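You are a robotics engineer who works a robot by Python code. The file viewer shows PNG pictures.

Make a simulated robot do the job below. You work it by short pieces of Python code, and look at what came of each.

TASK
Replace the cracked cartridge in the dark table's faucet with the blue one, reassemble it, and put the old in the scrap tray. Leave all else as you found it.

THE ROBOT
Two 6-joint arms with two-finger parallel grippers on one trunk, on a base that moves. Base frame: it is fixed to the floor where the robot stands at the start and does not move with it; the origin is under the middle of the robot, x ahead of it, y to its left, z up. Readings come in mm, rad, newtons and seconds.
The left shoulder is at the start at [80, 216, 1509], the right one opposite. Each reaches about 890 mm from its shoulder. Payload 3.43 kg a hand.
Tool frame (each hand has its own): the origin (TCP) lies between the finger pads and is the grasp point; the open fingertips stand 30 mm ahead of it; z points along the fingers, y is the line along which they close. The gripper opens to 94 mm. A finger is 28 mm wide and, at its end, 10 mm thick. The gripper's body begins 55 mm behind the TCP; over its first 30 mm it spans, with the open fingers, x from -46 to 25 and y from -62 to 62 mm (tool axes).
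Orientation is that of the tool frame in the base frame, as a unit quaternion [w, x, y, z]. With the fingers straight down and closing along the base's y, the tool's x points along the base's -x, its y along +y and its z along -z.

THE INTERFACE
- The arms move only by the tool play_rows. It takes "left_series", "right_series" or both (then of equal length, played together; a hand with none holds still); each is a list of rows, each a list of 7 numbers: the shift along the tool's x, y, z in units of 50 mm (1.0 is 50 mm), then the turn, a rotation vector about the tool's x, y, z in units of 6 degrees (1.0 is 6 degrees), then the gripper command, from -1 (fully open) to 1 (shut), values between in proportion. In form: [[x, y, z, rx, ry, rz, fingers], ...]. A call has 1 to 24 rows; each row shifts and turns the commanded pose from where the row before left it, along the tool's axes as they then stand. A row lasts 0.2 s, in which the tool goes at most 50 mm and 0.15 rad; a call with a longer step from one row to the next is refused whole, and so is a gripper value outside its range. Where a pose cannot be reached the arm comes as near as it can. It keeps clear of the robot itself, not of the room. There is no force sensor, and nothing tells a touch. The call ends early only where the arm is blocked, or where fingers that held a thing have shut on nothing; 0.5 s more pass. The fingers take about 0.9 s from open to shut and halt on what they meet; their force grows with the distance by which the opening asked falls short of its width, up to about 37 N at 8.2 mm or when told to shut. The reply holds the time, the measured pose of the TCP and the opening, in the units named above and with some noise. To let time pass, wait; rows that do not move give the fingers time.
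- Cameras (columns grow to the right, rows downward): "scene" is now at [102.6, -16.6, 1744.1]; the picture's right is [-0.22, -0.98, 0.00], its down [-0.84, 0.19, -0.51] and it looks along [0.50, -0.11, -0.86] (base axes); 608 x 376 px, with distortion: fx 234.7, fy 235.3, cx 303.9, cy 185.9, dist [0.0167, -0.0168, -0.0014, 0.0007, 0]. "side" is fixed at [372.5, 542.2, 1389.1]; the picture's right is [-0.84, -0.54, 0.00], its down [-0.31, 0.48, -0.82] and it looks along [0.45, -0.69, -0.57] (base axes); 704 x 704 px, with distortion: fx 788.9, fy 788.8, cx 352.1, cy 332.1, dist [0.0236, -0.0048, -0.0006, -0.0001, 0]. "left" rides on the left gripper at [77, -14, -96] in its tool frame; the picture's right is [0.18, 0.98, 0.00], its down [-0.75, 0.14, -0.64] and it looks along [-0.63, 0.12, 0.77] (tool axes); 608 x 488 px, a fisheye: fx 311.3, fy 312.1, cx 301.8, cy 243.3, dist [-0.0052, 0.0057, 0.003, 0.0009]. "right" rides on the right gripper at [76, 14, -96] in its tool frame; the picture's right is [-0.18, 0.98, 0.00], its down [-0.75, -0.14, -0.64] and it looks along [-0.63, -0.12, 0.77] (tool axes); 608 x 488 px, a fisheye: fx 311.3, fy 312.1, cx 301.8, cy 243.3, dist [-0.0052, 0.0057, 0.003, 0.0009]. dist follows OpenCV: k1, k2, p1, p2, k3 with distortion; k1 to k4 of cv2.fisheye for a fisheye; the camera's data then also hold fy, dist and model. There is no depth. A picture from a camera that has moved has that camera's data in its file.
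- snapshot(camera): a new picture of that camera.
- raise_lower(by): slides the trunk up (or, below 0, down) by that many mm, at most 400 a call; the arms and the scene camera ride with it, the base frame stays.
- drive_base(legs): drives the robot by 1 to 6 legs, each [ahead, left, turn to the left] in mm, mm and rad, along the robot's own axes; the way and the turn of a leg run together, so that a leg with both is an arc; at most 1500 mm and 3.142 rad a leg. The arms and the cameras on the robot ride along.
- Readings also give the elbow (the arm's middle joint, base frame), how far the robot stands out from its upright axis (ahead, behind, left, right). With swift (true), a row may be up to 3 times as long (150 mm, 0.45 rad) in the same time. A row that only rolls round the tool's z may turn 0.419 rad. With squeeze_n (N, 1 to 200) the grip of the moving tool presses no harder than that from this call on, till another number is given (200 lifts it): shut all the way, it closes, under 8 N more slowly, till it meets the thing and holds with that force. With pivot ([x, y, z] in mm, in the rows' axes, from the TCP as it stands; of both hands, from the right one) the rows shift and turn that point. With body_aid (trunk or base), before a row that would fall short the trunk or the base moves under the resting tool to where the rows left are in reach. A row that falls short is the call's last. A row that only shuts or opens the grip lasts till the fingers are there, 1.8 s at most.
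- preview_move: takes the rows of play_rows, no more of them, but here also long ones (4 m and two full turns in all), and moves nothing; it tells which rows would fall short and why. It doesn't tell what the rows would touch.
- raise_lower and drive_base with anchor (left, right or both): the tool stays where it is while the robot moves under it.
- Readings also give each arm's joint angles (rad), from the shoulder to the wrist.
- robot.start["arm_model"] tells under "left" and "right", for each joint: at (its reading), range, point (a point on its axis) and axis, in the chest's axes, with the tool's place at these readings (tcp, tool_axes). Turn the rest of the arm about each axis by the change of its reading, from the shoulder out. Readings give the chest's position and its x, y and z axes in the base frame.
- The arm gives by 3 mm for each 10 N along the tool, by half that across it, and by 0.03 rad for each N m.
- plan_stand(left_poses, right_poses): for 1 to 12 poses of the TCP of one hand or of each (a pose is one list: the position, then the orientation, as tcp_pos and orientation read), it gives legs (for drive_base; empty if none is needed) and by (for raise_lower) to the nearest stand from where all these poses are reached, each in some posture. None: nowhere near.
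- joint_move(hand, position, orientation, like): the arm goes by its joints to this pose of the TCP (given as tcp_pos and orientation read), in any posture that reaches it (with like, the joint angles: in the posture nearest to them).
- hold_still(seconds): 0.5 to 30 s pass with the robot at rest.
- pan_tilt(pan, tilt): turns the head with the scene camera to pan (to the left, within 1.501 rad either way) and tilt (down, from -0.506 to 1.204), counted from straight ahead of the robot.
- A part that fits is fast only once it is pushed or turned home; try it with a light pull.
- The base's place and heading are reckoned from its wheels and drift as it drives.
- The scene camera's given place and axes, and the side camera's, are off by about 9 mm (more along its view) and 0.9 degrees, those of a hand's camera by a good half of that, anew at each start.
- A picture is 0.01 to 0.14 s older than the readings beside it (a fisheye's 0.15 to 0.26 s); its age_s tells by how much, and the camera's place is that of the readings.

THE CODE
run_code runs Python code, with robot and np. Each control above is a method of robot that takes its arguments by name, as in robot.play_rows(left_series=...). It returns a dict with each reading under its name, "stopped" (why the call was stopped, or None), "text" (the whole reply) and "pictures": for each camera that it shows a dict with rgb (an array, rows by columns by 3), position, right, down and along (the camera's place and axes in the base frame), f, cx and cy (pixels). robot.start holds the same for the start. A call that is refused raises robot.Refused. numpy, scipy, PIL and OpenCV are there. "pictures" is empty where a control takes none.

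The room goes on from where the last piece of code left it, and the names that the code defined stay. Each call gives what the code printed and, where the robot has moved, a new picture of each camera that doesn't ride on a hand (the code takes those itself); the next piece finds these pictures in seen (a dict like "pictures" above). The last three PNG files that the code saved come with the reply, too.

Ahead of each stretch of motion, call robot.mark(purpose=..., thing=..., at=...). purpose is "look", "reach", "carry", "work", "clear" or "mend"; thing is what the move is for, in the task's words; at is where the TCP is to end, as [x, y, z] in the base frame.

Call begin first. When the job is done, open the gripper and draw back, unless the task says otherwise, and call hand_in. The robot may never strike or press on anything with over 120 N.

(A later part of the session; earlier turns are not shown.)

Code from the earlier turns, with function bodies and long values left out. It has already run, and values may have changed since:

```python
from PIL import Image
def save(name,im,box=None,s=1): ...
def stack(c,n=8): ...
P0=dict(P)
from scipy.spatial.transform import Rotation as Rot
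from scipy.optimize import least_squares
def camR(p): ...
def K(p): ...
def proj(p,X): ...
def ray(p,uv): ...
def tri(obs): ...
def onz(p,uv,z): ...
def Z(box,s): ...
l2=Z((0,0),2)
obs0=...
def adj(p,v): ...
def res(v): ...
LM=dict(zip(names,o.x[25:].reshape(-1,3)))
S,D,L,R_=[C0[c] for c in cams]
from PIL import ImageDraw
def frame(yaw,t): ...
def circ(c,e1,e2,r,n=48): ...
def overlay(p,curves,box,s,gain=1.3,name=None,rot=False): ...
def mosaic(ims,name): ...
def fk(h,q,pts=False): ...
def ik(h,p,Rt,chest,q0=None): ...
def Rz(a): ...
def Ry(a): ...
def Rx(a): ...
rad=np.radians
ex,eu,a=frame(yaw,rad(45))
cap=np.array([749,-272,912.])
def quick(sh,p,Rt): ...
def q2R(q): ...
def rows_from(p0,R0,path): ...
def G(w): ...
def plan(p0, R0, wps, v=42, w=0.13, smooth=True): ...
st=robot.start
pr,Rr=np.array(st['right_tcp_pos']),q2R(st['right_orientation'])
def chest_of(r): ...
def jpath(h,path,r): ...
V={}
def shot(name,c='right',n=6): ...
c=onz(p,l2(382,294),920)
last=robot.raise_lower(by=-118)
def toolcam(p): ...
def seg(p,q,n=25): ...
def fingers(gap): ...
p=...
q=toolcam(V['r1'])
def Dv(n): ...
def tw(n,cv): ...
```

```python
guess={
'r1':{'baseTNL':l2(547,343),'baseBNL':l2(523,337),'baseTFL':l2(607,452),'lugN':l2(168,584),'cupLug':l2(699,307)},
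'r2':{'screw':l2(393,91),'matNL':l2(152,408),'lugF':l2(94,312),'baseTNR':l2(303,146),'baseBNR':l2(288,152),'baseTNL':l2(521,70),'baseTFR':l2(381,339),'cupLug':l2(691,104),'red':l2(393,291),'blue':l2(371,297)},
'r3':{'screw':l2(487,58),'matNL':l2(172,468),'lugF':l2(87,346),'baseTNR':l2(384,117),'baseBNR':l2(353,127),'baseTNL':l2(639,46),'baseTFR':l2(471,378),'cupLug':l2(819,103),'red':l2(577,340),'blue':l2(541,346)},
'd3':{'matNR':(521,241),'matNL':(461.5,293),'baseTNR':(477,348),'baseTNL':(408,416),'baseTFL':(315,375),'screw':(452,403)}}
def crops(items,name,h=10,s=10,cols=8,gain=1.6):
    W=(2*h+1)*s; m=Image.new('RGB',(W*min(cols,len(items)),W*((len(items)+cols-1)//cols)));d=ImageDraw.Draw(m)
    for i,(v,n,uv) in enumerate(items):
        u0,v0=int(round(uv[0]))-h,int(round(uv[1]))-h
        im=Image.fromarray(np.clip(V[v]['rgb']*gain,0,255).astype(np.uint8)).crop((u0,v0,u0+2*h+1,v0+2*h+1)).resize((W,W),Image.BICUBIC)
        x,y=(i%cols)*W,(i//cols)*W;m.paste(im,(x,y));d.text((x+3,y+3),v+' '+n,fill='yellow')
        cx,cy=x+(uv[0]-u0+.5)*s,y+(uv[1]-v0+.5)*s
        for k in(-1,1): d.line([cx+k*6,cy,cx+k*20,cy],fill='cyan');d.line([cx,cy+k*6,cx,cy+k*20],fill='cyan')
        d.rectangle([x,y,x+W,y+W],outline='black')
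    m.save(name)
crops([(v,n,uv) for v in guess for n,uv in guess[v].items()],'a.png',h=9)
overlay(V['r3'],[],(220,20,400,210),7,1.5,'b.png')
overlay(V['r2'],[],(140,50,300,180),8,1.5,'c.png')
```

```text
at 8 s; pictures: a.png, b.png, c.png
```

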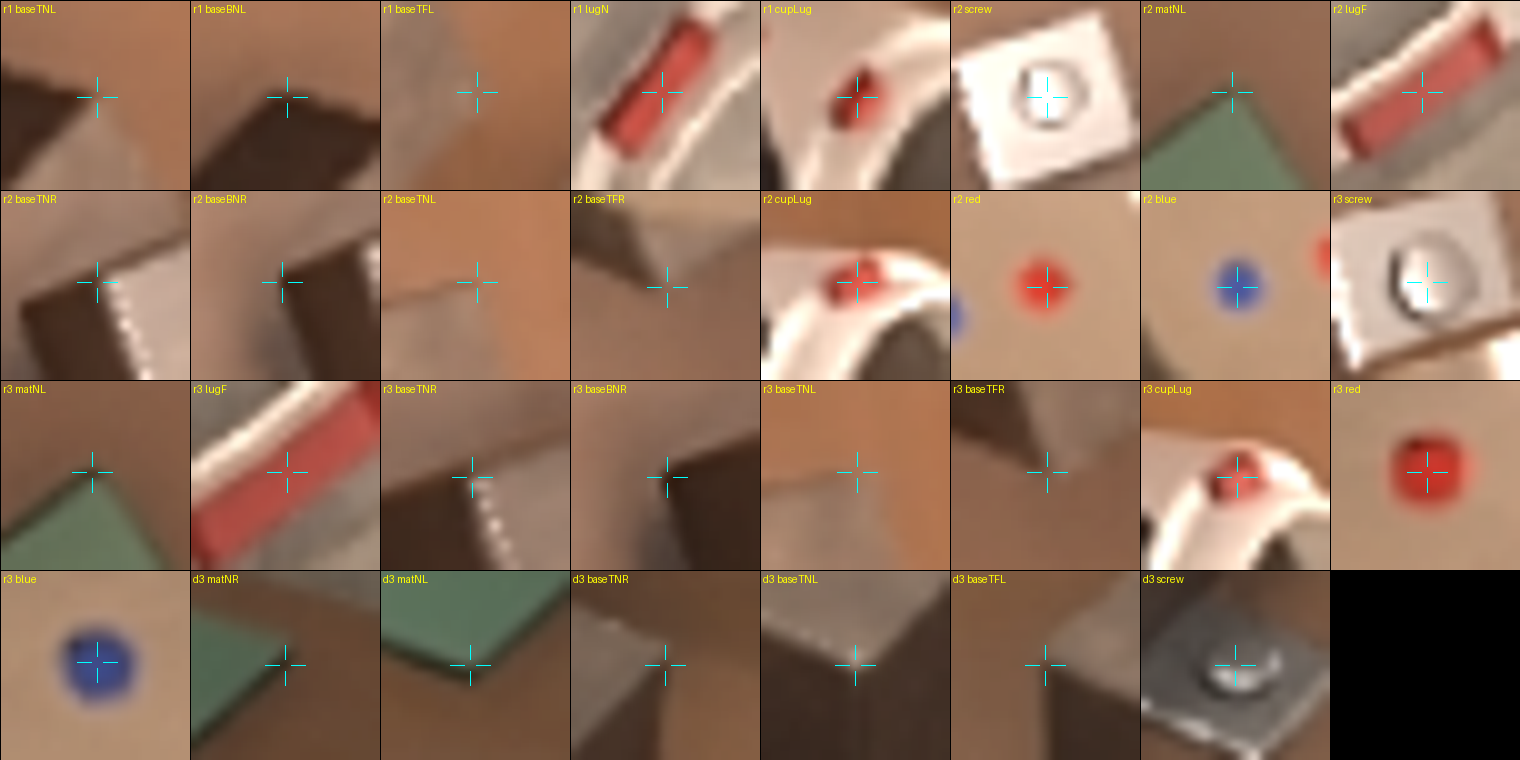

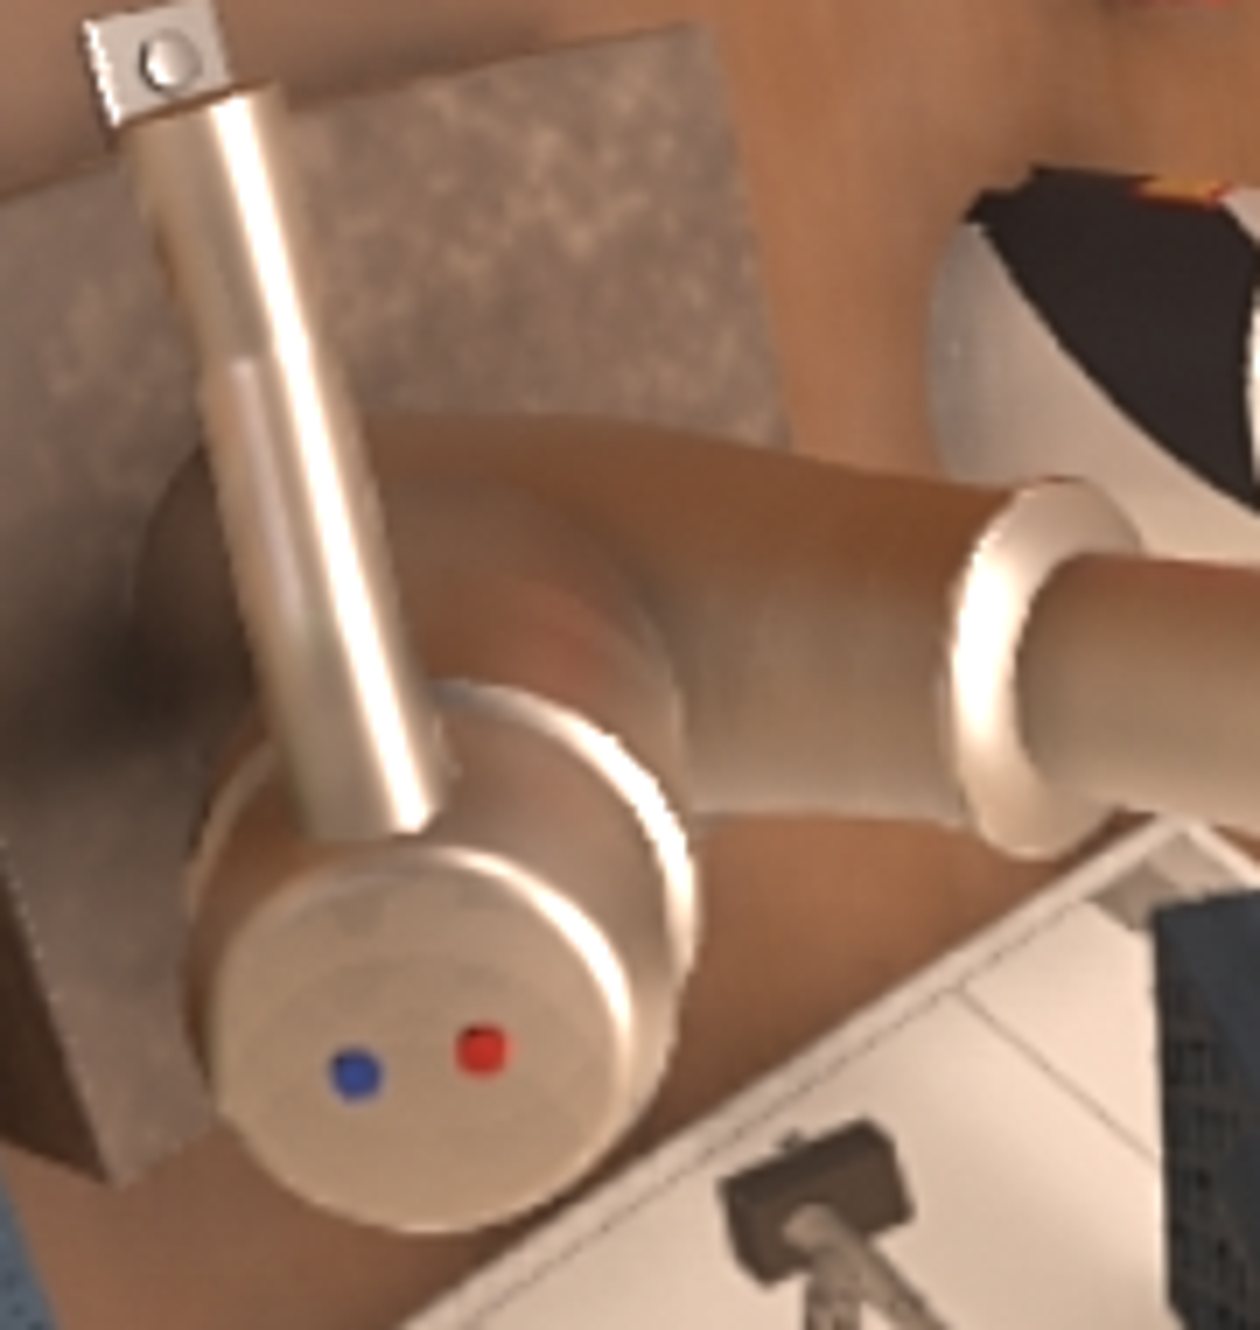

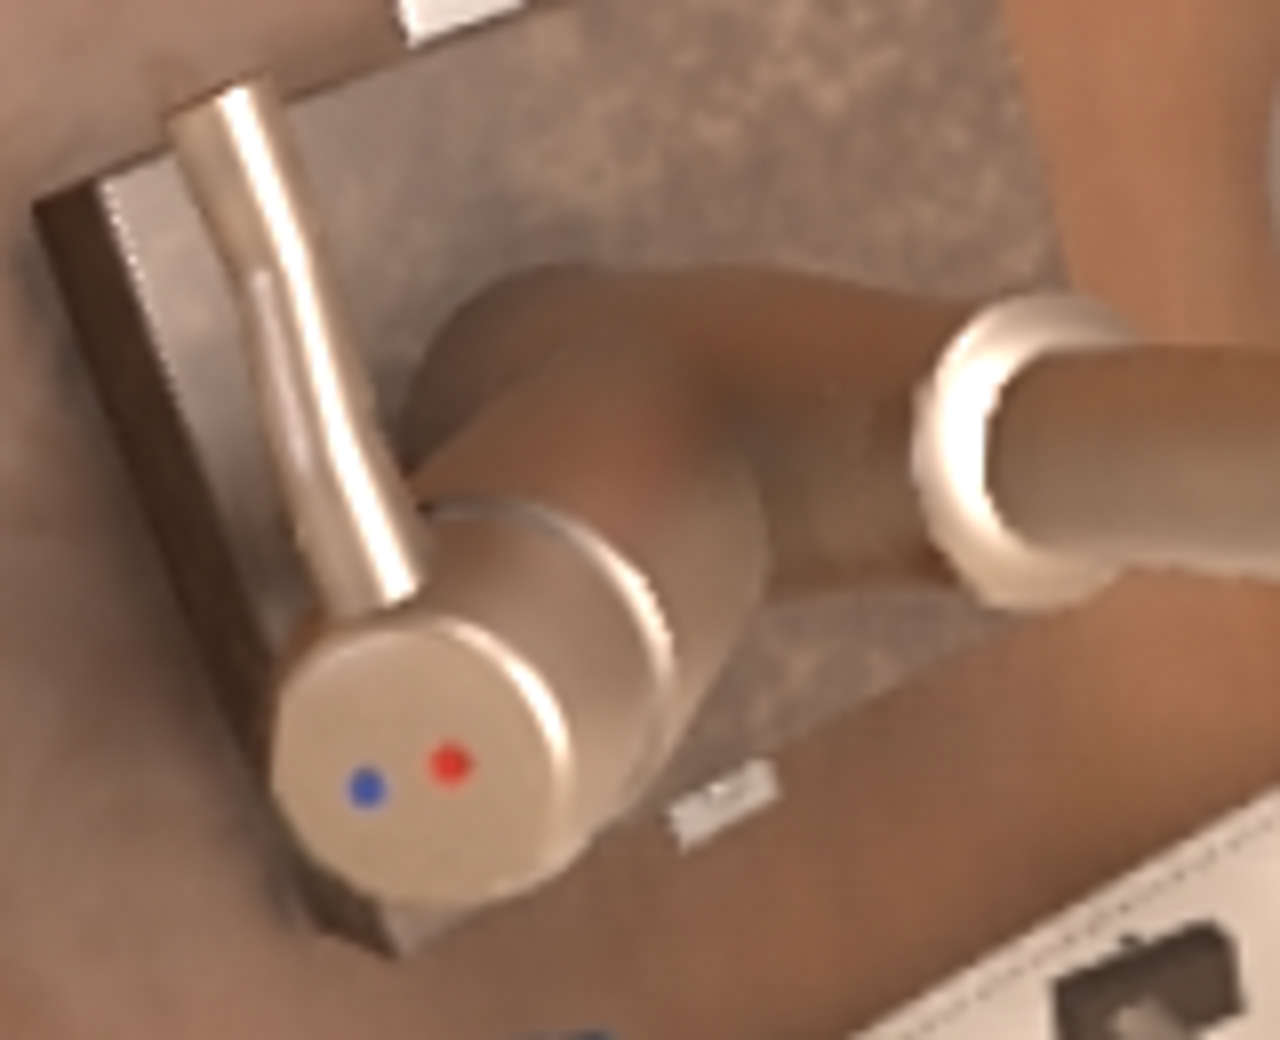

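```python
qs=[toolcam(V[n]) for n in ['r0','r1','r3']]
CN=np.mean([q['position'] for q in qs],0); CN=np.array([76.4,13.7,-96.0]); RN=Rot.from_matrix([camR(q) for q in qs]).mean().as_matrix()
def tool_of(p):
    Rt=camR(p)@RN.T; return p['position']-Rt@CN,Rt
def mk(p,pos,M):
    q=dict(p);q['position']=pos;q['right'],q['down'],q['along']=M.T;return q
V['s0'],V['d0'],V['l0']=P0['scene'],P0['side'],P0['left']
OB=[]
for n in obs0:
    for c,uv in obs0[n].items():
        if c=='side' and n in guess['d3']: continue
        OB.append(({'scene':'s0','side':'d0','left':'l0','right':'r0'}[c],n,np.array(uv)))
fix={('r2','baseTNR'):(.7,0),('r3','screw'):(.5,.3),('r1','baseBNL'):(0,-.5),('r3','baseTNR'):(-.3,-.7),('r3','baseBNR'):(-.3,-.7),('r2','red'):(-.3,-.2),('r3','red'):(0,-.2),('r3','blue'):(.1,.2),('r2','blue'):(.1,-.2),('d3','matNR'):(.6,-1.9),('d3','baseTNR'):(.4,-.7),('d3','baseTNL'):(.3,.3),('d3','screw'):(.4,0),('r3','baseTFR'):(.4,0)}
for v in guess:
    for n,uv in guess[v].items(): OB.append((v,n,np.array(uv)+fix.get((v,n),(0,0))))
OB.append(('d3','leverTip',np.array(Z((435,120),7)(1583-1120,950))))
# finger tip corners: view, tool view, gap, sx, sy, uv
fa,fb,fc,fd=Z((120,170),7),Z((390,130),7),Z((140,160),7),Z((360,130),7)
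FO=[('r0','r0',94,1,-1,fa(505,100)),('r0','r0',94,-1,-1,fa(648,432)),('r0','r0',94,1,1,fb(922-770,113)),('r0','r0',94,-1,1,fb(929-770,510)),
('r1','r1',70.2,1,-1,fc(532,128)),('r1','r1',70.2,-1,-1,fc(669,472)),('r1','r1',70.2,1,1,fd(942-770,135)),('r1','r1',70.2,-1,1,fd(958-770,530))]
e1,e2,e3=Z((624,80),7),Z((445,0),7),Z((435,120),7)
FO+=[('d1','r1',70.2,-1,-1,e1(245,830)),('d2','r2',70.2,-1,-1,e2(748-560,858)),('d3','r3',70.2,-1,-1,e3(1322-1120,630)),
('d1','r1',70.2,1,1,e1(296,660)),('d2','r2',70.2,1,1,e2(767-560,688)),('d3','r3',70.2,1,1,e3(1335-1120,515))]
bz=Z((50,290),3)
BO=[('sA',-1,bz(131,230)),('sA',1,bz(1400,120)),('sB',-1,bz(331,243)),('sB',1,bz(1097,189)),('cB',-1,bz(23,352)),('cB',1,bz(1573,248))]
class Par:
    def __init__(s): s.d={}
    def pack(s,keys): return np.concatenate([np.atleast_1d(s.d[k]).astype(float) for k in keys])
    def un(s,keys,v):
        d=dict(s.d);i=0
        for k in keys:
            n=np.size(s.d[k]); d[k]=v[i:i+n] if np.ndim(s.d[k]) else v[i]; i+=n
        return d
    def fit(s,f,keys=None,**kw):
        keys=keys or list(s.d); o=least_squares(lambda v:f(s.un(keys,v)),s.pack(keys),x_scale='jac',**kw); s.d=s.un(keys,o.x)
        sd_=np.sqrt(np.diag(np.linalg.pinv(o.jac.T@o.jac))); s.sd=s.un(keys,sd_); s.o=o; return o.cost
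CAL=Par(); CAL.d.update(cr=np.zeros(6),cs=np.zeros(6),cd=np.zeros(6),cl=np.zeros(6),drift=np.zeros(3),zt=747.,fw=14.,fe=3.5,fz=30.,scr=np.array([25,-62,47,25.]),cB=np.array([25,55,-72.]))
for n in LM: CAL.d['L'+n]=LM[n].copy()
CAL.d['LbaseTFR']=np.array([820,-254,781.]);CAL.d['Lred']=cap+a*10+eu*5;CAL.d['Lblue']=cap+a*10-eu*5
def dr(d,pos,M):
    Rd=Rz(d['drift'][2]);c=np.array([210,-218,0.]);return Rd@(pos-c)+c+np.r_[d['drift'][:2],0],Rd@M
def TP(v,d=None):
    d=d or CAL.d; t=tool_of(V[v]); return dr(d,*t) if v in('r0','r1') else t
def TC(v='r3',d=None):
    d=d or CAL.d; return mk(V[v],CN+d['cr'][:3],Rot.from_rotvec(d['cr'][3:]).as_matrix()@RN)
def CAM(v,d=None):
    d=d or CAL.d;p=V[v]
    if v[0]=='r':
        t,Rt=TP(v,d);q=TC(v,d);return mk(p,t+Rt@q['position'],Rt@camR(q))
    q=adj(p,d['c'+v[0]])
    if v[0]=='d' or v in('s0','l0','s1','l1'): q=mk(q,*dr(d,q['position'],camR(q)))
    return q
def calres(d,show=False):
    r=[];cc={v:CAM(v,d) for v in set([o[0] for o in OB]+[o[0] for o in FO])}
    for v in cc:
        oo=[o for o in OB if o[0]==v]
        if not oo: continue
        e=proj(cc[v],[d['L'+o[1]] for o in oo])-np.array([o[2] for o in oo])
        if show: print(v,{o[1]:x.round(1).tolist() for o,x in zip(oo,e)})
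        r+=list((e/np.array([[.8 if 'ug' in o[1] else .2 if o[1] in('red','blue') else .4] for o in oo])).ravel())
    for v,tv,gap,sx,sy,uv in FO:
        t,Rt=TP(tv,d);e=proj(cc[v],t+Rt@np.array([sx*d['fw'],sy*(gap/2+d['fe']),d['fz']]))[0]-uv;r+=list(e/.5)
        if show: print(v,sx,sy,e)
    q=TC('r3',d)
    for n,s,uv in BO:
        X={'sA':d['scr'][[0,2,1]],'sB':d['scr'][[0,3,1]],'cB':d['cB']}[n]*[1,s,1];e=proj(q,X)[0]-uv;r+=list(e/.5)
        if show: print(n,s,e)
    for c,k in [('cr',.55),('cl',.55),('cs',1),('cd',1)]: r+=list(d[c][:3]/(6*k))+list(d[c][3:]/(.01*k))
    r+=list(d['drift']/[5,5,.01])+[(d['fw']-14)/.5,(d['fz']-30)/.5,(d['scr'][0]-25)/3,(d['cB'][0]-24)/3]
    for n in ['baseBNR','baseBNL','tabNR','tabFR','tabNL']: r.append((d['L'+n][2]-d['zt'])/.3)
    r.append((d['LmatNL'][2]-d['LmatNR'][2])/.3)
    for n in ['TNR','TFL','TFR']: r.append((d['Lbase'+n][2]-d['LbaseTNL'][2])/.2)
    r+=list((d['LbaseTNL']+d['LbaseTFR']-d['LbaseTNR']-d['LbaseTFL'])[:2]/.3)+[(d['LbaseTNL']-d['LbaseTNR'])@(d['LbaseTFR']-d['LbaseTNR'])/150/.3]
    r+=list((d['LbaseTNL']-d['LbaseBNL'])[:2]/.3)+list((d['LbaseTNR']-d['LbaseBNR'])[:2]/.3)
    r.append((d['LsheetTL'][2]-d['LsheetTR'][2])/.5)
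    return np.array(r)
print(CAL.fit(calres,loss='soft_l1'));calres(CAL.d,True)
for k in CAL.d: print(k,np.round(CAL.d[k],4),np.round(CAL.sd[k],4))
```

```text
103.65055407859894
d0 {'baseBNR': [-0.5, -0.1], 'baseBNL': [-0.4, 0.1], 'tabNR': [0.1, -0.4], 'tabFR': [0.2, 0.1], 'orange': [-0.0, -0.1], 'lugN': [0.1, -0.1], 'cupLug': [-0.0, 0.2], 'sheetTL': [0.0, -0.1], 'sheetTR': [-0.1, 0.0]}
r1 {'baseTNL': [-0.2, -0.1], 'baseBNL': [-0.9, -0.6], 'baseTFL': [0.7, -0.7], 'lugN': [0.1, 0.4], 'cupLug': [-0.1, -0.8]}
r0 {'matNL': [-0.2, 0.2], 'matNR': [-0.1, -0.1], 'baseTNL': [-0.1, 0.3], 'baseBNL': [-0.0, 0.3], 'screw': [-0.2, 0.3], 'tabNR': [0.2, -0.0], 'orange': [-0.0, -0.0], 'lugN': [0.1, -0.1], 'lugF': [0.0, -0.3], 'cupLug': [-0.4, -0.1]}
r2 {'screw': [-0.4, 0.1], 'matNL': [-0.1, 0.3], 'lugF': [-0.9, 0.9], 'baseTNR': [-1.3, 0.2], 'baseBNR': [-0.9, -0.1], 'baseTNL': [-0.5, 0.9], 'baseTFR': [-1.9, 1.3], 'cupLug': [0.1, 0.8], 'red': [-0.0, 2.5], 'blue': [-0.1, 2.4]}
s0 {'matNL': [-0.3, -0.2], 'matNR': [0.1, -0.1], 'baseTNR': [0.1, 0.5], 'baseBNR': [-0.3, -0.0], 'baseTNL': [0.3, -0.2], 'baseBNL': [0.1, -0.1], 'baseTFL': [-0.0, 0.1], 'screw': [0.1, -0.2], 'tabFR': [-0.0, -0.1], 'tabNL': [-0.0, -0.0], 'orange': [-0.2, 0.1], 'lugN': [-0.1, -0.1], 'lugF': [-0.3, 0.2], 'sheetTL': [-0.2, 0.0], 'sheetTR': [0.2, 0.2], 'cartTip': [-0.1, -0.1], 'leverTip': [0.7, 0.2]}
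r3 {'screw': [0.2, -0.9], 'matNL': [1.4, -0.2], 'lugF': [1.0, -0.3], 'baseTNR': [-0.1, 0.2], 'baseBNR': [0.8, -0.2], 'baseTNL': [1.9, -0.1], 'baseTFR': [0.4, -0.6], 'cupLug': [0.7, -0.2], 'red': [0.0, -0.2], 'blue': [0.0, -0.2]}
d3 {'matNR': [-0.1, 0.1], 'matNL': [0.4, -0.0], 'baseTNR': [-0.4, 0.0], 'baseTNL': [0.6, 0.1], 'baseTFL': [0.1, -0.7], 'screw': [-0.0, 0.7], 'leverTip': [0.2, 0.1]}
l0 {'matNL': [-0.2, -0.3], 'baseTNR': [0.1, -0.4], 'baseBNR': [0.2, -0.4], 'baseTFL': [-0.0, 0.1], 'screw': [-0.1, 0.7], 'tabFR': [0.1, 0.2], 'tabNL': [-0.0, -0.0], 'lugN': [0.5, -0.2], 'lugF': [-0.8, -0.1], 'cupLug': [-0.5, -0.1], 'cartTip': [-0.0, -0.1], 'leverTip': [0.2, 0.4]}
r0 1 -1 [-0.1  -0.11]
r0 -1 -1 [0.766 0.241]
r0 1 1 [0.272 0.002]
r0 -1 1 [-0.503 -1.327]
r1 1 -1 [-0.021  0.363]
r1 -1 -1 [0.043 0.746]
r1 1 1 [-0.268  0.09 ]
r1 -1 1 [ 0.508 -0.792]
d1 -1 -1 [-0.19   0.351]
d2 -1 -1 [-0.804  1.098]
d3 -1 -1 [-0.179 -0.389]
d1 1 1 [ 0.183 -0.321]
d2 1 1 [0.096 0.134]
d3 1 1 [ 0.503 -0.527]
sA -1 [ 0.698 -1.131]
sA 1 [0.448 0.726]
sB -1 [-0.298 -0.759]
sB 1 [-0.147  0.328]
cB -1 [ 0.113 -3.398]
cB 1 [0.133 0.495]
cr [-8.231  0.118  9.933  0.01  -0.01   0.009] [0.387 0.294 0.879 0.002 0.002 0.001]
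cs [ 0.53  -5.421 -3.527 -0.004 -0.017  0.001] [4.303 5.265 4.521 0.004 0.005 0.003]
cd [ 4.267  5.809 -0.859  0.004 -0.003 -0.005] [1.628 2.751 1.912 0.002 0.002 0.002]
cl [ 4.211  2.698 -3.603  0.003 -0.001 -0.002] [1.675 1.915 1.435 0.002 0.003 0.002]
drift [-2.308  6.649 -0.013] [0.816 2.097 0.003]
zt 737.441 1.2504
fw 13.8613 0.1511
fe 0.9424 0.2688
fz 29.9127 0.4947
scr [ 22.325 -62.715  42.21   23.159] [0.752 0.868 0.715 0.398]
cB [ 22.693  49.453 -73.737] [0.731 0.84  0.839]
LmatNL [ 785.163 -407.643  741.6  ] [0.703 0.795 1.419]
LmatNR [ 772.477 -617.095  741.658] [1.231 1.326 1.434]
LbaseTNR [ 690.975 -249.517  772.542] [0.697 0.726 1.11 ]
LbaseBNR [ 691.018 -249.794  737.455] [0.723 0.789 1.246]
LbaseTNL [701.861 -80.891 772.446] [0.977 1.067 1.121]
LbaseBNL [701.815 -80.953 737.515] [1.011 1.091 1.257]
LbaseTFL [841.455 -89.969 772.36 ] [1.162 1.087 1.142]
Lscrew [ 683.453 -164.844  739.783] [0.907 0.951 1.283]
LtabNR [ 494.755 -624.006  737.367] [1.33  1.511 1.281]
LtabFR [1116.509 -666.57   737.426] [2.246 2.881 1.286]
LtabNL [576.289 738.218 737.442] [3.621 5.016 1.285]
Lorange [ 666.646 -538.19   775.191] [1.079 1.1   1.404]
LlugN [ 585.688 -398.479  771.327] [1.069 1.288 1.637]
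LlugF [ 708.737 -402.968  774.453] [1.01  0.94  2.368]
LcupLug [767.085  46.782 813.502] [1.363 1.462 1.343]
LsheetTL [1080.12    62.152 1005.31 ] [3.046 2.33  1.661]
LsheetTR [1051.901 -363.124 1005.394] [2.616 3.316 1.648]
LcartTip [ 944.445 -586.931  805.398] [4.017 4.665 3.574]
LleverTip [ 682.825 -276.326  900.933] [1.586 3.484 2.294]
LbaseTFR [ 830.596 -258.553  772.447] [0.984 0.767 1.136]
Lred [ 760.725 -282.128  909.329] [0.686 0.701 0.95 ]
Lblue [ 760.249 -289.627  901.971] [0.714 0.708 1.044]
at 8 s; pictures: none, as the robot has not moved
```

```python
V['r0']['rd']=st
for v in ['r0','r1','r2','r3']:
    rd=V[v]['rd'];cp,cR=chest_of(rd);f=fk('right',rd['right_joint angles'])
    print(v,V[v]['tp'],tool_of(V[v])[0],cp+cR@f[0],cp)
def TP(v,d=None):
    d=d or CAL.d; t,Rt=tool_of(V[v])
    if 'n'+v in d: t=t+d['n'+v][:3];Rt=Rot.from_rotvec(d['n'+v][3:]).as_matrix()@Rt
    return dr(d,t,Rt) if v in('r0','r1') else (t,Rt)
NS={'r0':1,'r1':1,'r2':3,'r3':1}
for v in NS: CAL.d['n'+v]=np.zeros(6)
def calres2(d):
    return np.r_[calres(d),np.concatenate([d['n'+v]/np.array([.6,.6,.6,.002,.002,.002])/NS[v] for v in NS])]
print(CAL.fit(calres2,loss='soft_l1'));calres(CAL.d,True)
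for k in CAL.d: print(k,np.round(CAL.d[k],4),np.round(CAL.sd[k],4))
```

```text
r0 [ 452.5 -457.9 1057.3] [ 452.073 -458.125 1057.26 ] [ 451.823 -457.847 1056.611] [   0.2    0.3 1507.2]
r1 [ 499.4 -225.2 1085.8] [ 499.466 -224.65  1085.859] [ 498.613 -224.855 1084.915] [   0.1    0.5 1507.2]
r2 [ 745.2 -321.4 1086.8] [ 746.248 -321.209 1086.321] [ 745.695 -323.183 1085.807] [ 208.1 -218.9 1507.5]
r3 [ 748.  -324.2  968.1] [ 747.865 -324.599  968.247] [ 746.491 -323.081  970.076] [ 209.5 -219.3 1391.5]
48.09451086060669
d0 {'baseBNR': [-0.5, -0.2], 'baseBNL': [-0.3, 0.2], 'tabNR': [0.0, -0.7], 'tabFR': [0.2, -0.0], 'orange': [0.0, 0.0], 'lugN': [-0.2, -0.2], 'cupLug': [0.1, 0.1], 'sheetTL': [0.0, -0.0], 'sheetTR': [-0.1, 0.0]}
r1 {'baseTNL': [-0.0, 0.2], 'baseBNL': [-0.9, -0.3], 'baseTFL': [0.6, -0.2], 'lugN': [-0.8, 0.3], 'cupLug': [0.2, -0.1]}
r0 {'matNL': [-0.0, 0.2], 'matNR': [-0.1, 0.2], 'baseTNL': [-0.0, -0.1], 'baseBNL': [-0.1, 0.1], 'screw': [-0.1, 0.3], 'tabNR': [0.1, -0.1], 'orange': [-0.0, 0.0], 'lugN': [0.4, -0.1], 'lugF': [0.3, -0.4], 'cupLug': [-0.2, -0.4]}
r2 {'screw': [0.3, -0.1], 'matNL': [0.7, -0.1], 'lugF': [0.2, 0.3], 'baseTNR': [-0.1, -0.5], 'baseBNR': [0.0, -0.5], 'baseTNL': [-0.3, 0.3], 'baseTFR': [-0.4, 0.4], 'cupLug': [0.2, -0.1], 'red': [-0.0, 0.0], 'blue': [-0.0, 0.0]}
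s0 {'matNL': [-0.3, -0.1], 'matNR': [0.1, -0.0], 'baseTNR': [0.1, 0.4], 'baseBNR': [-0.3, -0.1], 'baseTNL': [0.2, -0.2], 'baseBNL': [0.1, -0.1], 'baseTFL': [-0.1, 0.1], 'screw': [0.1, -0.3], 'tabFR': [-0.1, -0.1], 'tabNL': [-0.0, -0.0], 'orange': [-0.1, 0.1], 'lugN': [-0.1, -0.2], 'lugF': [-0.2, 0.2], 'sheetTL': [-0.1, 0.0], 'sheetTR': [0.2, 0.2], 'cartTip': [-0.1, -0.2], 'leverTip': [0.6, 0.2]}
r3 {'screw': [-0.4, -0.4], 'matNL': [0.0, 0.2], 'lugF': [-0.0, 0.0], 'baseTNR': [-0.3, 0.3], 'baseBNR': [0.2, 0.1], 'baseTNL': [1.1, 0.2], 'baseTFR': [0.1, -0.3], 'cupLug': [-0.0, 0.2], 'red': [0.0, -0.0], 'blue': [0.0, -0.0]}
d3 {'matNR': [-0.0, 0.4], 'matNL': [0.4, 0.1], 'baseTNR': [-0.4, -0.2], 'baseTNL': [0.8, 0.3], 'baseTFL': [0.1, -0.5], 'screw': [-0.1, 0.5], 'leverTip': [0.2, 0.0]}
l0 {'matNL': [-0.2, -0.5], 'baseTNR': [-0.0, -0.3], 'baseBNR': [0.1, -0.4], 'baseTFL': [0.1, 0.1], 'screw': [-0.2, 0.8], 'tabFR': [0.1, 0.2], 'tabNL': [-0.0, -0.0], 'lugN': [0.5, -0.0], 'lugF': [-0.6, -0.2], 'cupLug': [-0.2, 0.2], 'cartTip': [-0.0, -0.1], 'leverTip': [0.2, 0.3]}
r0 1 -1 [-0.064 -0.404]
r0 -1 -1 [0.416 0.414]
r0 1 1 [0.119 0.14 ]
r0 -1 1 [-0.846 -1.176]
r1 1 -1 [0.113 0.091]
r1 -1 -1 [-0.231  0.905]
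r1 1 1 [-0.137  0.144]
r1 -1 1 [ 0.365 -0.665]
d1 -1 -1 [-0.169  0.268]
d2 -1 -1 [-0.21   0.608]
d3 -1 -1 [-0.308 -0.046]
d1 1 1 [ 0.138 -0.241]
d2 1 1 [ 0.125 -0.455]
d3 1 1 [ 0.165 -0.088]
sA -1 [-0.081 -0.005]
sA 1 [-0.065 -0.047]
sB -1 [0.047 0.147]
sB 1 [ 0.025 -0.069]
cB -1 [ 0.095 -0.489]
cB 1 [0.107 0.294]
cr [-8.884 -1.356  8.631  0.002 -0.002  0.003] [0.572 0.298 0.98  0.001 0.003 0.002]
cs [ 0.778 -5.616 -1.59  -0.001 -0.015  0.003] [4.499 5.522 4.42  0.004 0.005 0.003]
cd [ 3.273  7.376  1.347  0.006 -0.001 -0.004] [2.547 3.928 2.404 0.002 0.003 0.003]
cl [ 2.75   5.513 -1.865  0.004  0.002 -0.   ] [1.828 2.373 1.44  0.003 0.003 0.003]
drift [-1.482  0.256 -0.007] [1.673 2.4   0.004]
zt 739.0905 1.5198
fw 13.8978 0.1642
fe 1.0566 0.2954
fz 29.7517 0.5763
scr [ 24.646 -65.06   39.542  21.627] [0.694 0.911 0.645 0.362]
cB [ 24.055  47.028 -75.401] [0.727 0.769 0.912]
LmatNL [ 784.894 -406.889  742.232] [1.021 1.102 1.651]
LmatNR [ 773.167 -615.587  742.274] [1.582 1.802 1.667]
LbaseTNR [ 689.985 -249.447  774.192] [0.95  1.01  1.369]
LbaseBNR [ 689.947 -249.734  739.045] [0.966 1.022 1.512]
LbaseTNL [699.188 -80.782 774.144] [1.271 1.426 1.372]
LbaseBNL [699.197 -80.819 739.251] [1.29  1.438 1.53 ]
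LbaseTFL [838.49  -88.44  774.068] [1.46  1.468 1.386]
Lscrew [ 681.852 -164.928  741.546] [1.131 1.243 1.573]
LtabNR [ 496.562 -625.06   739.015] [1.793 1.947 1.547]
LtabFR [1115.614 -660.309  739.063] [3.079 3.513 1.548]
LtabNL [568.438 737.984 739.094] [4.423 5.59  1.548]
Lorange [ 667.581 -538.607  775.761] [1.378 1.488 1.593]
LlugN [ 586.299 -399.717  772.154] [1.344 1.571 1.857]
LlugF [ 709.014 -402.896  774.806] [1.05  1.117 2.349]
LcupLug [763.378  47.587 816.054] [1.712 1.929 1.477]
LsheetTL [1076.915   64.054 1005.872] [3.345 2.788 1.847]
LsheetTR [1050.843 -359.932 1005.927] [2.803 3.307 1.832]
LcartTip [ 944.91  -583.762  806.441] [4.217 4.803 3.643]
LleverTip [ 682.128 -276.217  902.265] [1.688 3.413 2.275]
LbaseTFR [ 829.311 -257.06   774.15 ] [1.159 1.051 1.384]
Lred [ 757.072 -285.32   914.796] [1.098 1.218 1.585]
Lblue [ 756.454 -292.732  908.044] [1.12  1.194 1.694]
nr0 [ 0.348  0.014  0.049 -0.001 -0.004 -0.002] [0.704 0.58  0.578 0.002 0.004 0.002]
nr1 [-0.61  -0.112 -0.073 -0.001  0.002  0.001] [0.875 0.589 0.524 0.002 0.003 0.002]
nr2 [ 1.065 -3.503 -0.067  0.001  0.004 -0.004] [0.794 0.918 0.842 0.003 0.003 0.003]
nr3 [-0.082  0.182  0.088  0.    -0.001  0.001] [0.586 0.633 0.539 0.002 0.002 0.002]
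at 8 s; pictures: none, as the robot has not moved
```

```python
d=CAL.d; e=d['LbaseTNL']+d['LbaseTFL']-d['LbaseTNR']-d['LbaseTFR']; yaw=-np.arctan2(e[0],e[1]); print(np.degrees(yaw))
top=(d['Lred']+d['Lblue'])/2
ex,eu,a=frame(yaw,rad(45))
def linedist(p,uv,c,ax):
    dd=np.atleast_2d(ray(p,uv));n=np.cross(dd,ax);n/=np.linalg.norm(n,axis=1)[:,None]
    dist=n@(p['position']-c); m=np.cross(n,dd); s=(m@(p['position']-c))/(m@ax)
    return dist,s
def onplane(p,uv,c,n):
    dd=np.atleast_2d(ray(p,uv));return p['position']+dd*(((c-p['position'])@n)/(dd@n))[:,None]
cv=[circ(top+a*s,ex,eu,r) for s,r in [(-1,16.5),(-5,19),(-22,20.5),(-26,23),(-58,23),(-85,21)]]+[top+np.outer(np.arange(-130,10,3),a)]
mosaic([overlay(CAM('r3'),cv,(230,70,340,210),7,1.5),overlay(CAM('r2'),cv,(160,70,250,175),9,1.5)],'a.png')
mosaic([overlay(CAM('r1'),cv,(230,240,300,335),7,1.5),overlay(CAM('d3'),cv,(410,215,475,335),7),overlay(CAM('l0'),cv,(30,200,115,275),7)],'b.png')
mosaic([overlay(CAM('s2'),cv,(290,185,335,225),14,1.5),overlay(CAM('s3'),cv,(290,175,335,215),14,1.5)],'c.png')
```

```text
-3.119749663671944
at 8 s; pictures: a.png, b.png, c.png
```

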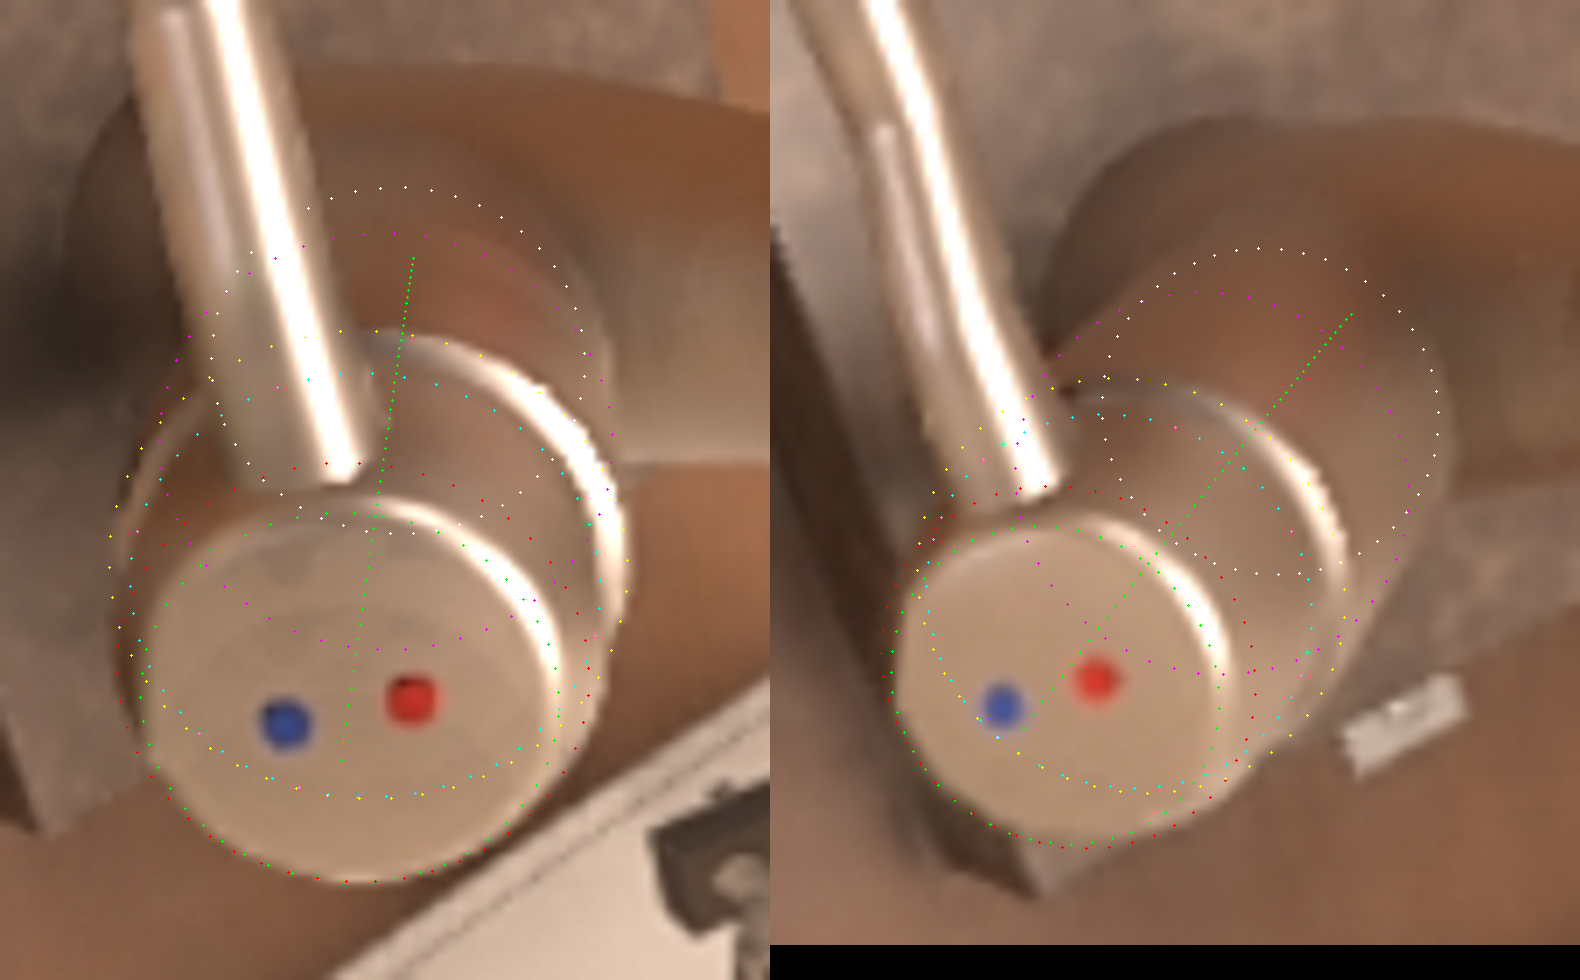

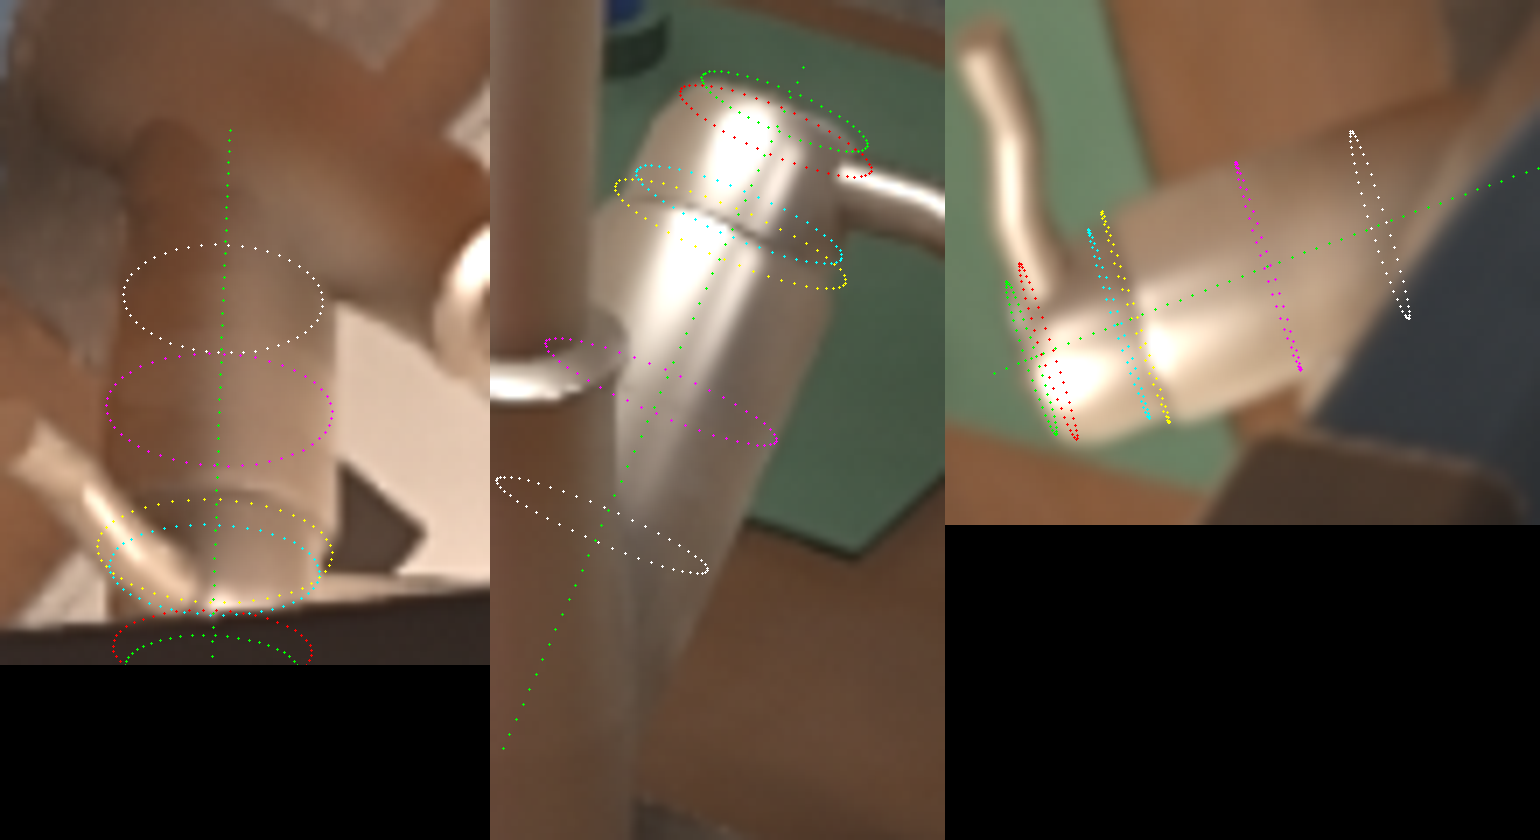

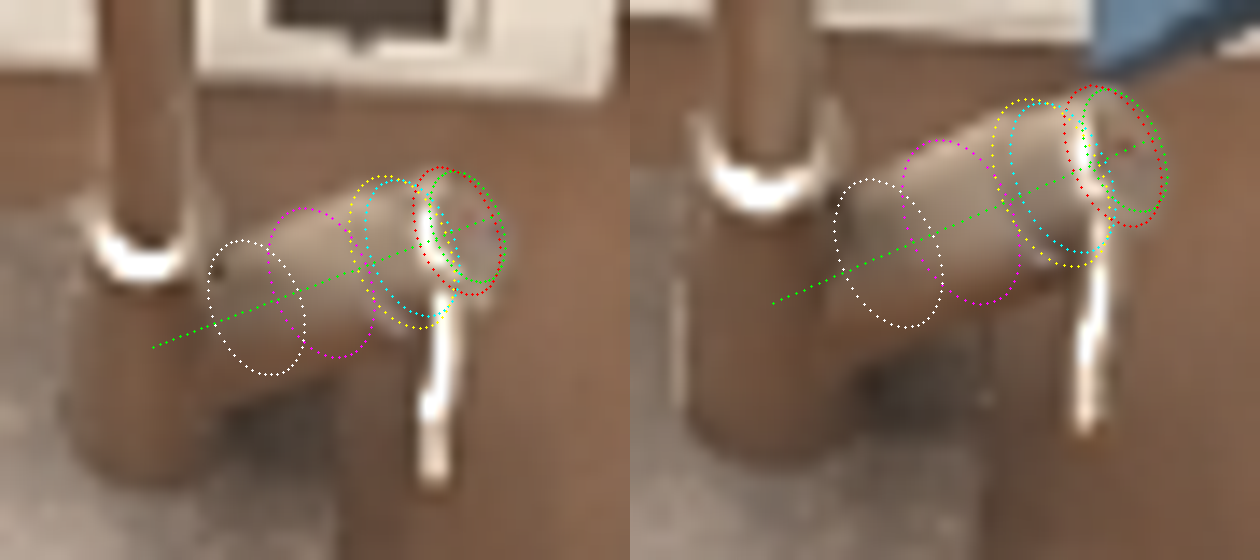

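```python
def now():
    return tool_of(robot.snapshot(camera='right')['pictures']['right'])
CUM=list(now()); LOG=[]
def play(path,start=None,show=True,**kw):
    global last
    p0,R0=start or now(); rows=rows_from(p0,R0,path)
    k=int(np.ceil(len(rows)/24))
    for ch in np.array_split(np.array(rows),k):
        last=robot.play_rows(right_series=ch.tolist(),**kw)
        for r in ch: CUM[0]=CUM[0]+CUM[1]@r[:3]*50; CUM[1]=CUM[1]@Rot.from_rotvec(r[3:6]*rad(6)).as_matrix()
        if last['stopped']: print('STOPPED',last['stopped']);break
    p,Rm=now(); LOG.append((p,Rm,np.array(last['right_tcp_pos']),q2R(last['right_orientation'])))
    if show: print(f"t={last['clock']} n={len(rows)} pos",p.round(1),'err(tool)',(Rm.T@(p-path[-1][0])).round(1),'deg',np.degrees(Rot.from_matrix(path[-1][1].T@Rm).as_rotvec()).round(2),'| vs cum',(Rm.T@(p-CUM[0])).round(1),np.degrees(Rot.from_matrix(CUM[1].T@Rm).as_rotvec()).round(2),'gap',last['right_finger_gap'],'q',last['right_joint angles'],'chest',last['chest position'])
    return not last['stopped']
def go(wps,v=42,w=0.13,start=None,smooth=True,**kw):
    s=start or now(); return play(plan(*s,wps,v,w,smooth),start=s,**kw)
top=top-a*1.5+ex*0.8
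RF=np.c_[-ex,eu,-a]
tg=top+a*10
robot.mark(purpose='reach',thing='faucet handle',at=tg.tolist())
go([(top+a*40,RF,G(62)),(tg,RF,G(58))],v=20)
shot('r4');shot('d4','side')
cv=[circ(top+a*s,ex,eu,r) for s,r in [(-1,16.5),(-5,19),(-22,20.5),(-26,23),(-58,23)]]+[top+np.outer(np.arange(-130,10,3),a)]
overlay(CAM('r4'),cv,(190,20,420,340),4,1.5,'a.png');overlay(CAM('d4'),cv,(390,170,520,335),7,1.5,'b.png')
```

```text
t=9.2 n=5 pos [ 755.9 -293.9  916.9] err(tool) [1.4 0.4 1.2] deg [ 0.09  0.12 -0.14] | vs cum [1.4 0.4 1.2] [ 0.09  0.12 -0.14] gap 58.1 q [0.3, 0.155, 0.0, 1.607, 0.792, -1.716, 0.126] chest [209.6, -219.5, 1391.5]
at 9 s; pictures: scene, side, a.png, b.png
```

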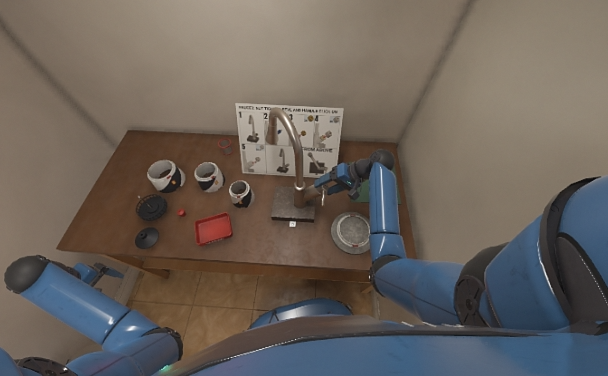

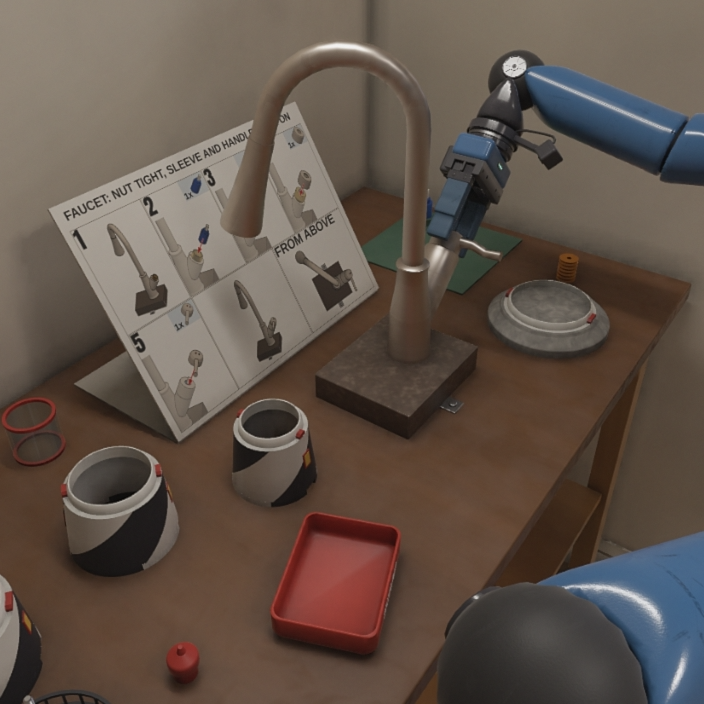

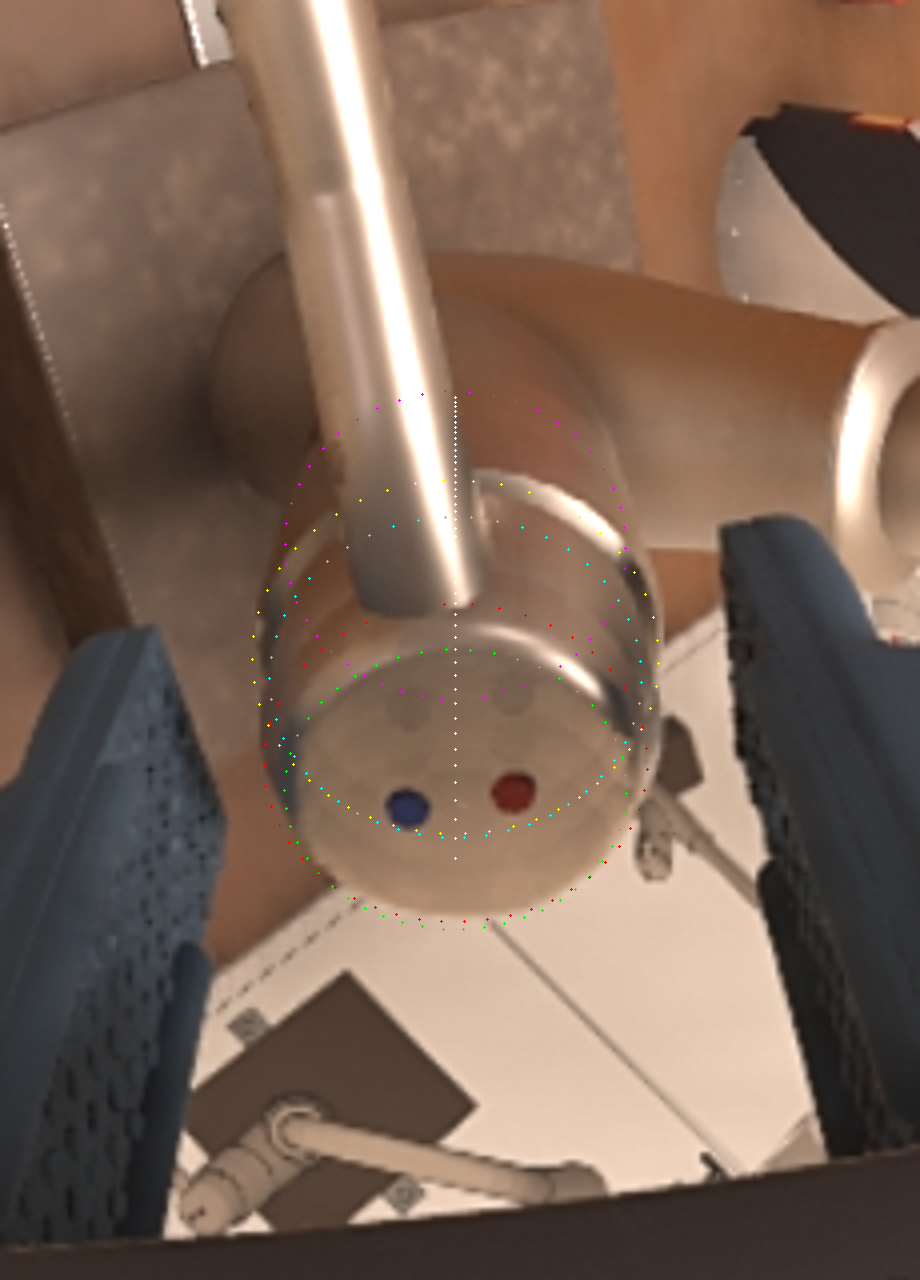

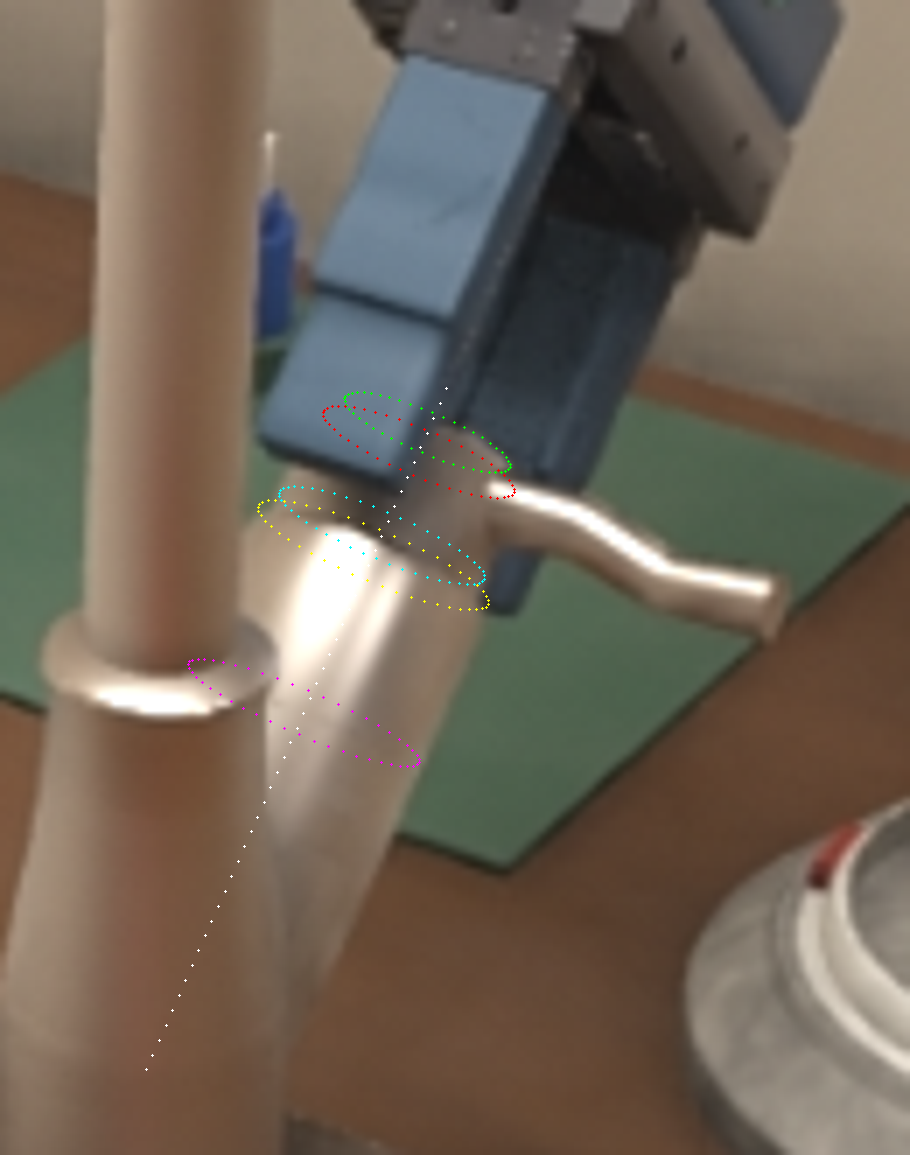

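```python
import time
def stack(c,n=5):
    ims=[]
    for i in range(n+1):
        p=robot.snapshot(camera=c)['pictures'][c]
        if i: ims.append(p['rgb'].astype(float))
        else: time.sleep(.35)
    p=dict(p); p['rgb']=np.median(ims,0); return p
print(LOG[-1][0],tool_of(V['r4'])[0],now()[0],last['right_tcp_pos'])
shot('r4')
def dot(v,uv,col,h=9):
    im=V[v]['rgb'];u0,v0=int(uv[0])-h,int(uv[1])-h;w=im[v0:v0+2*h+1,u0:u0+2*h+1]
    f=w[...,1] if col=='red' else w[...,0]
    bg=np.median(np.r_[f[0],f[-1],f[:,0],f[:,-1]]);m=np.clip(((bg-f)/(bg-np.percentile(f,5))-.2)/.5,0,1)
    yy,xx=np.mgrid[:2*h+1,:2*h+1];return np.array([u0+(xx*m).sum()/m.sum(),v0+(yy*m).sum()/m.sum()])
z=Z((190,20),4)
OB+=[('r4','red',dot('r4',z(513,792),'red')),('r4','blue',dot('r4',z(408,808),'blue'))]
print(OB[-2:])
it=[('r4',n,proj(CAM('r4'),CAL.d['L'+n])[0]) for n in ['matNL','lugF','baseTNR','baseBNR','baseTNL','cupLug']]
crops(it,'a.png',h=9)
save('b.png',V['r4']['rgb'],None,2)
```

```text
[ 755.9   -293.929  916.856] [ 755.9   -293.929  916.856] [ 755.9   -293.929  916.856] [756.5, -295.1, 917.0]
[('r4', 'red', array([317.985, 217.525])), ('r4', 'blue', array([291.498, 221.564]))]
at 9 s; pictures: a.png, b.png
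```

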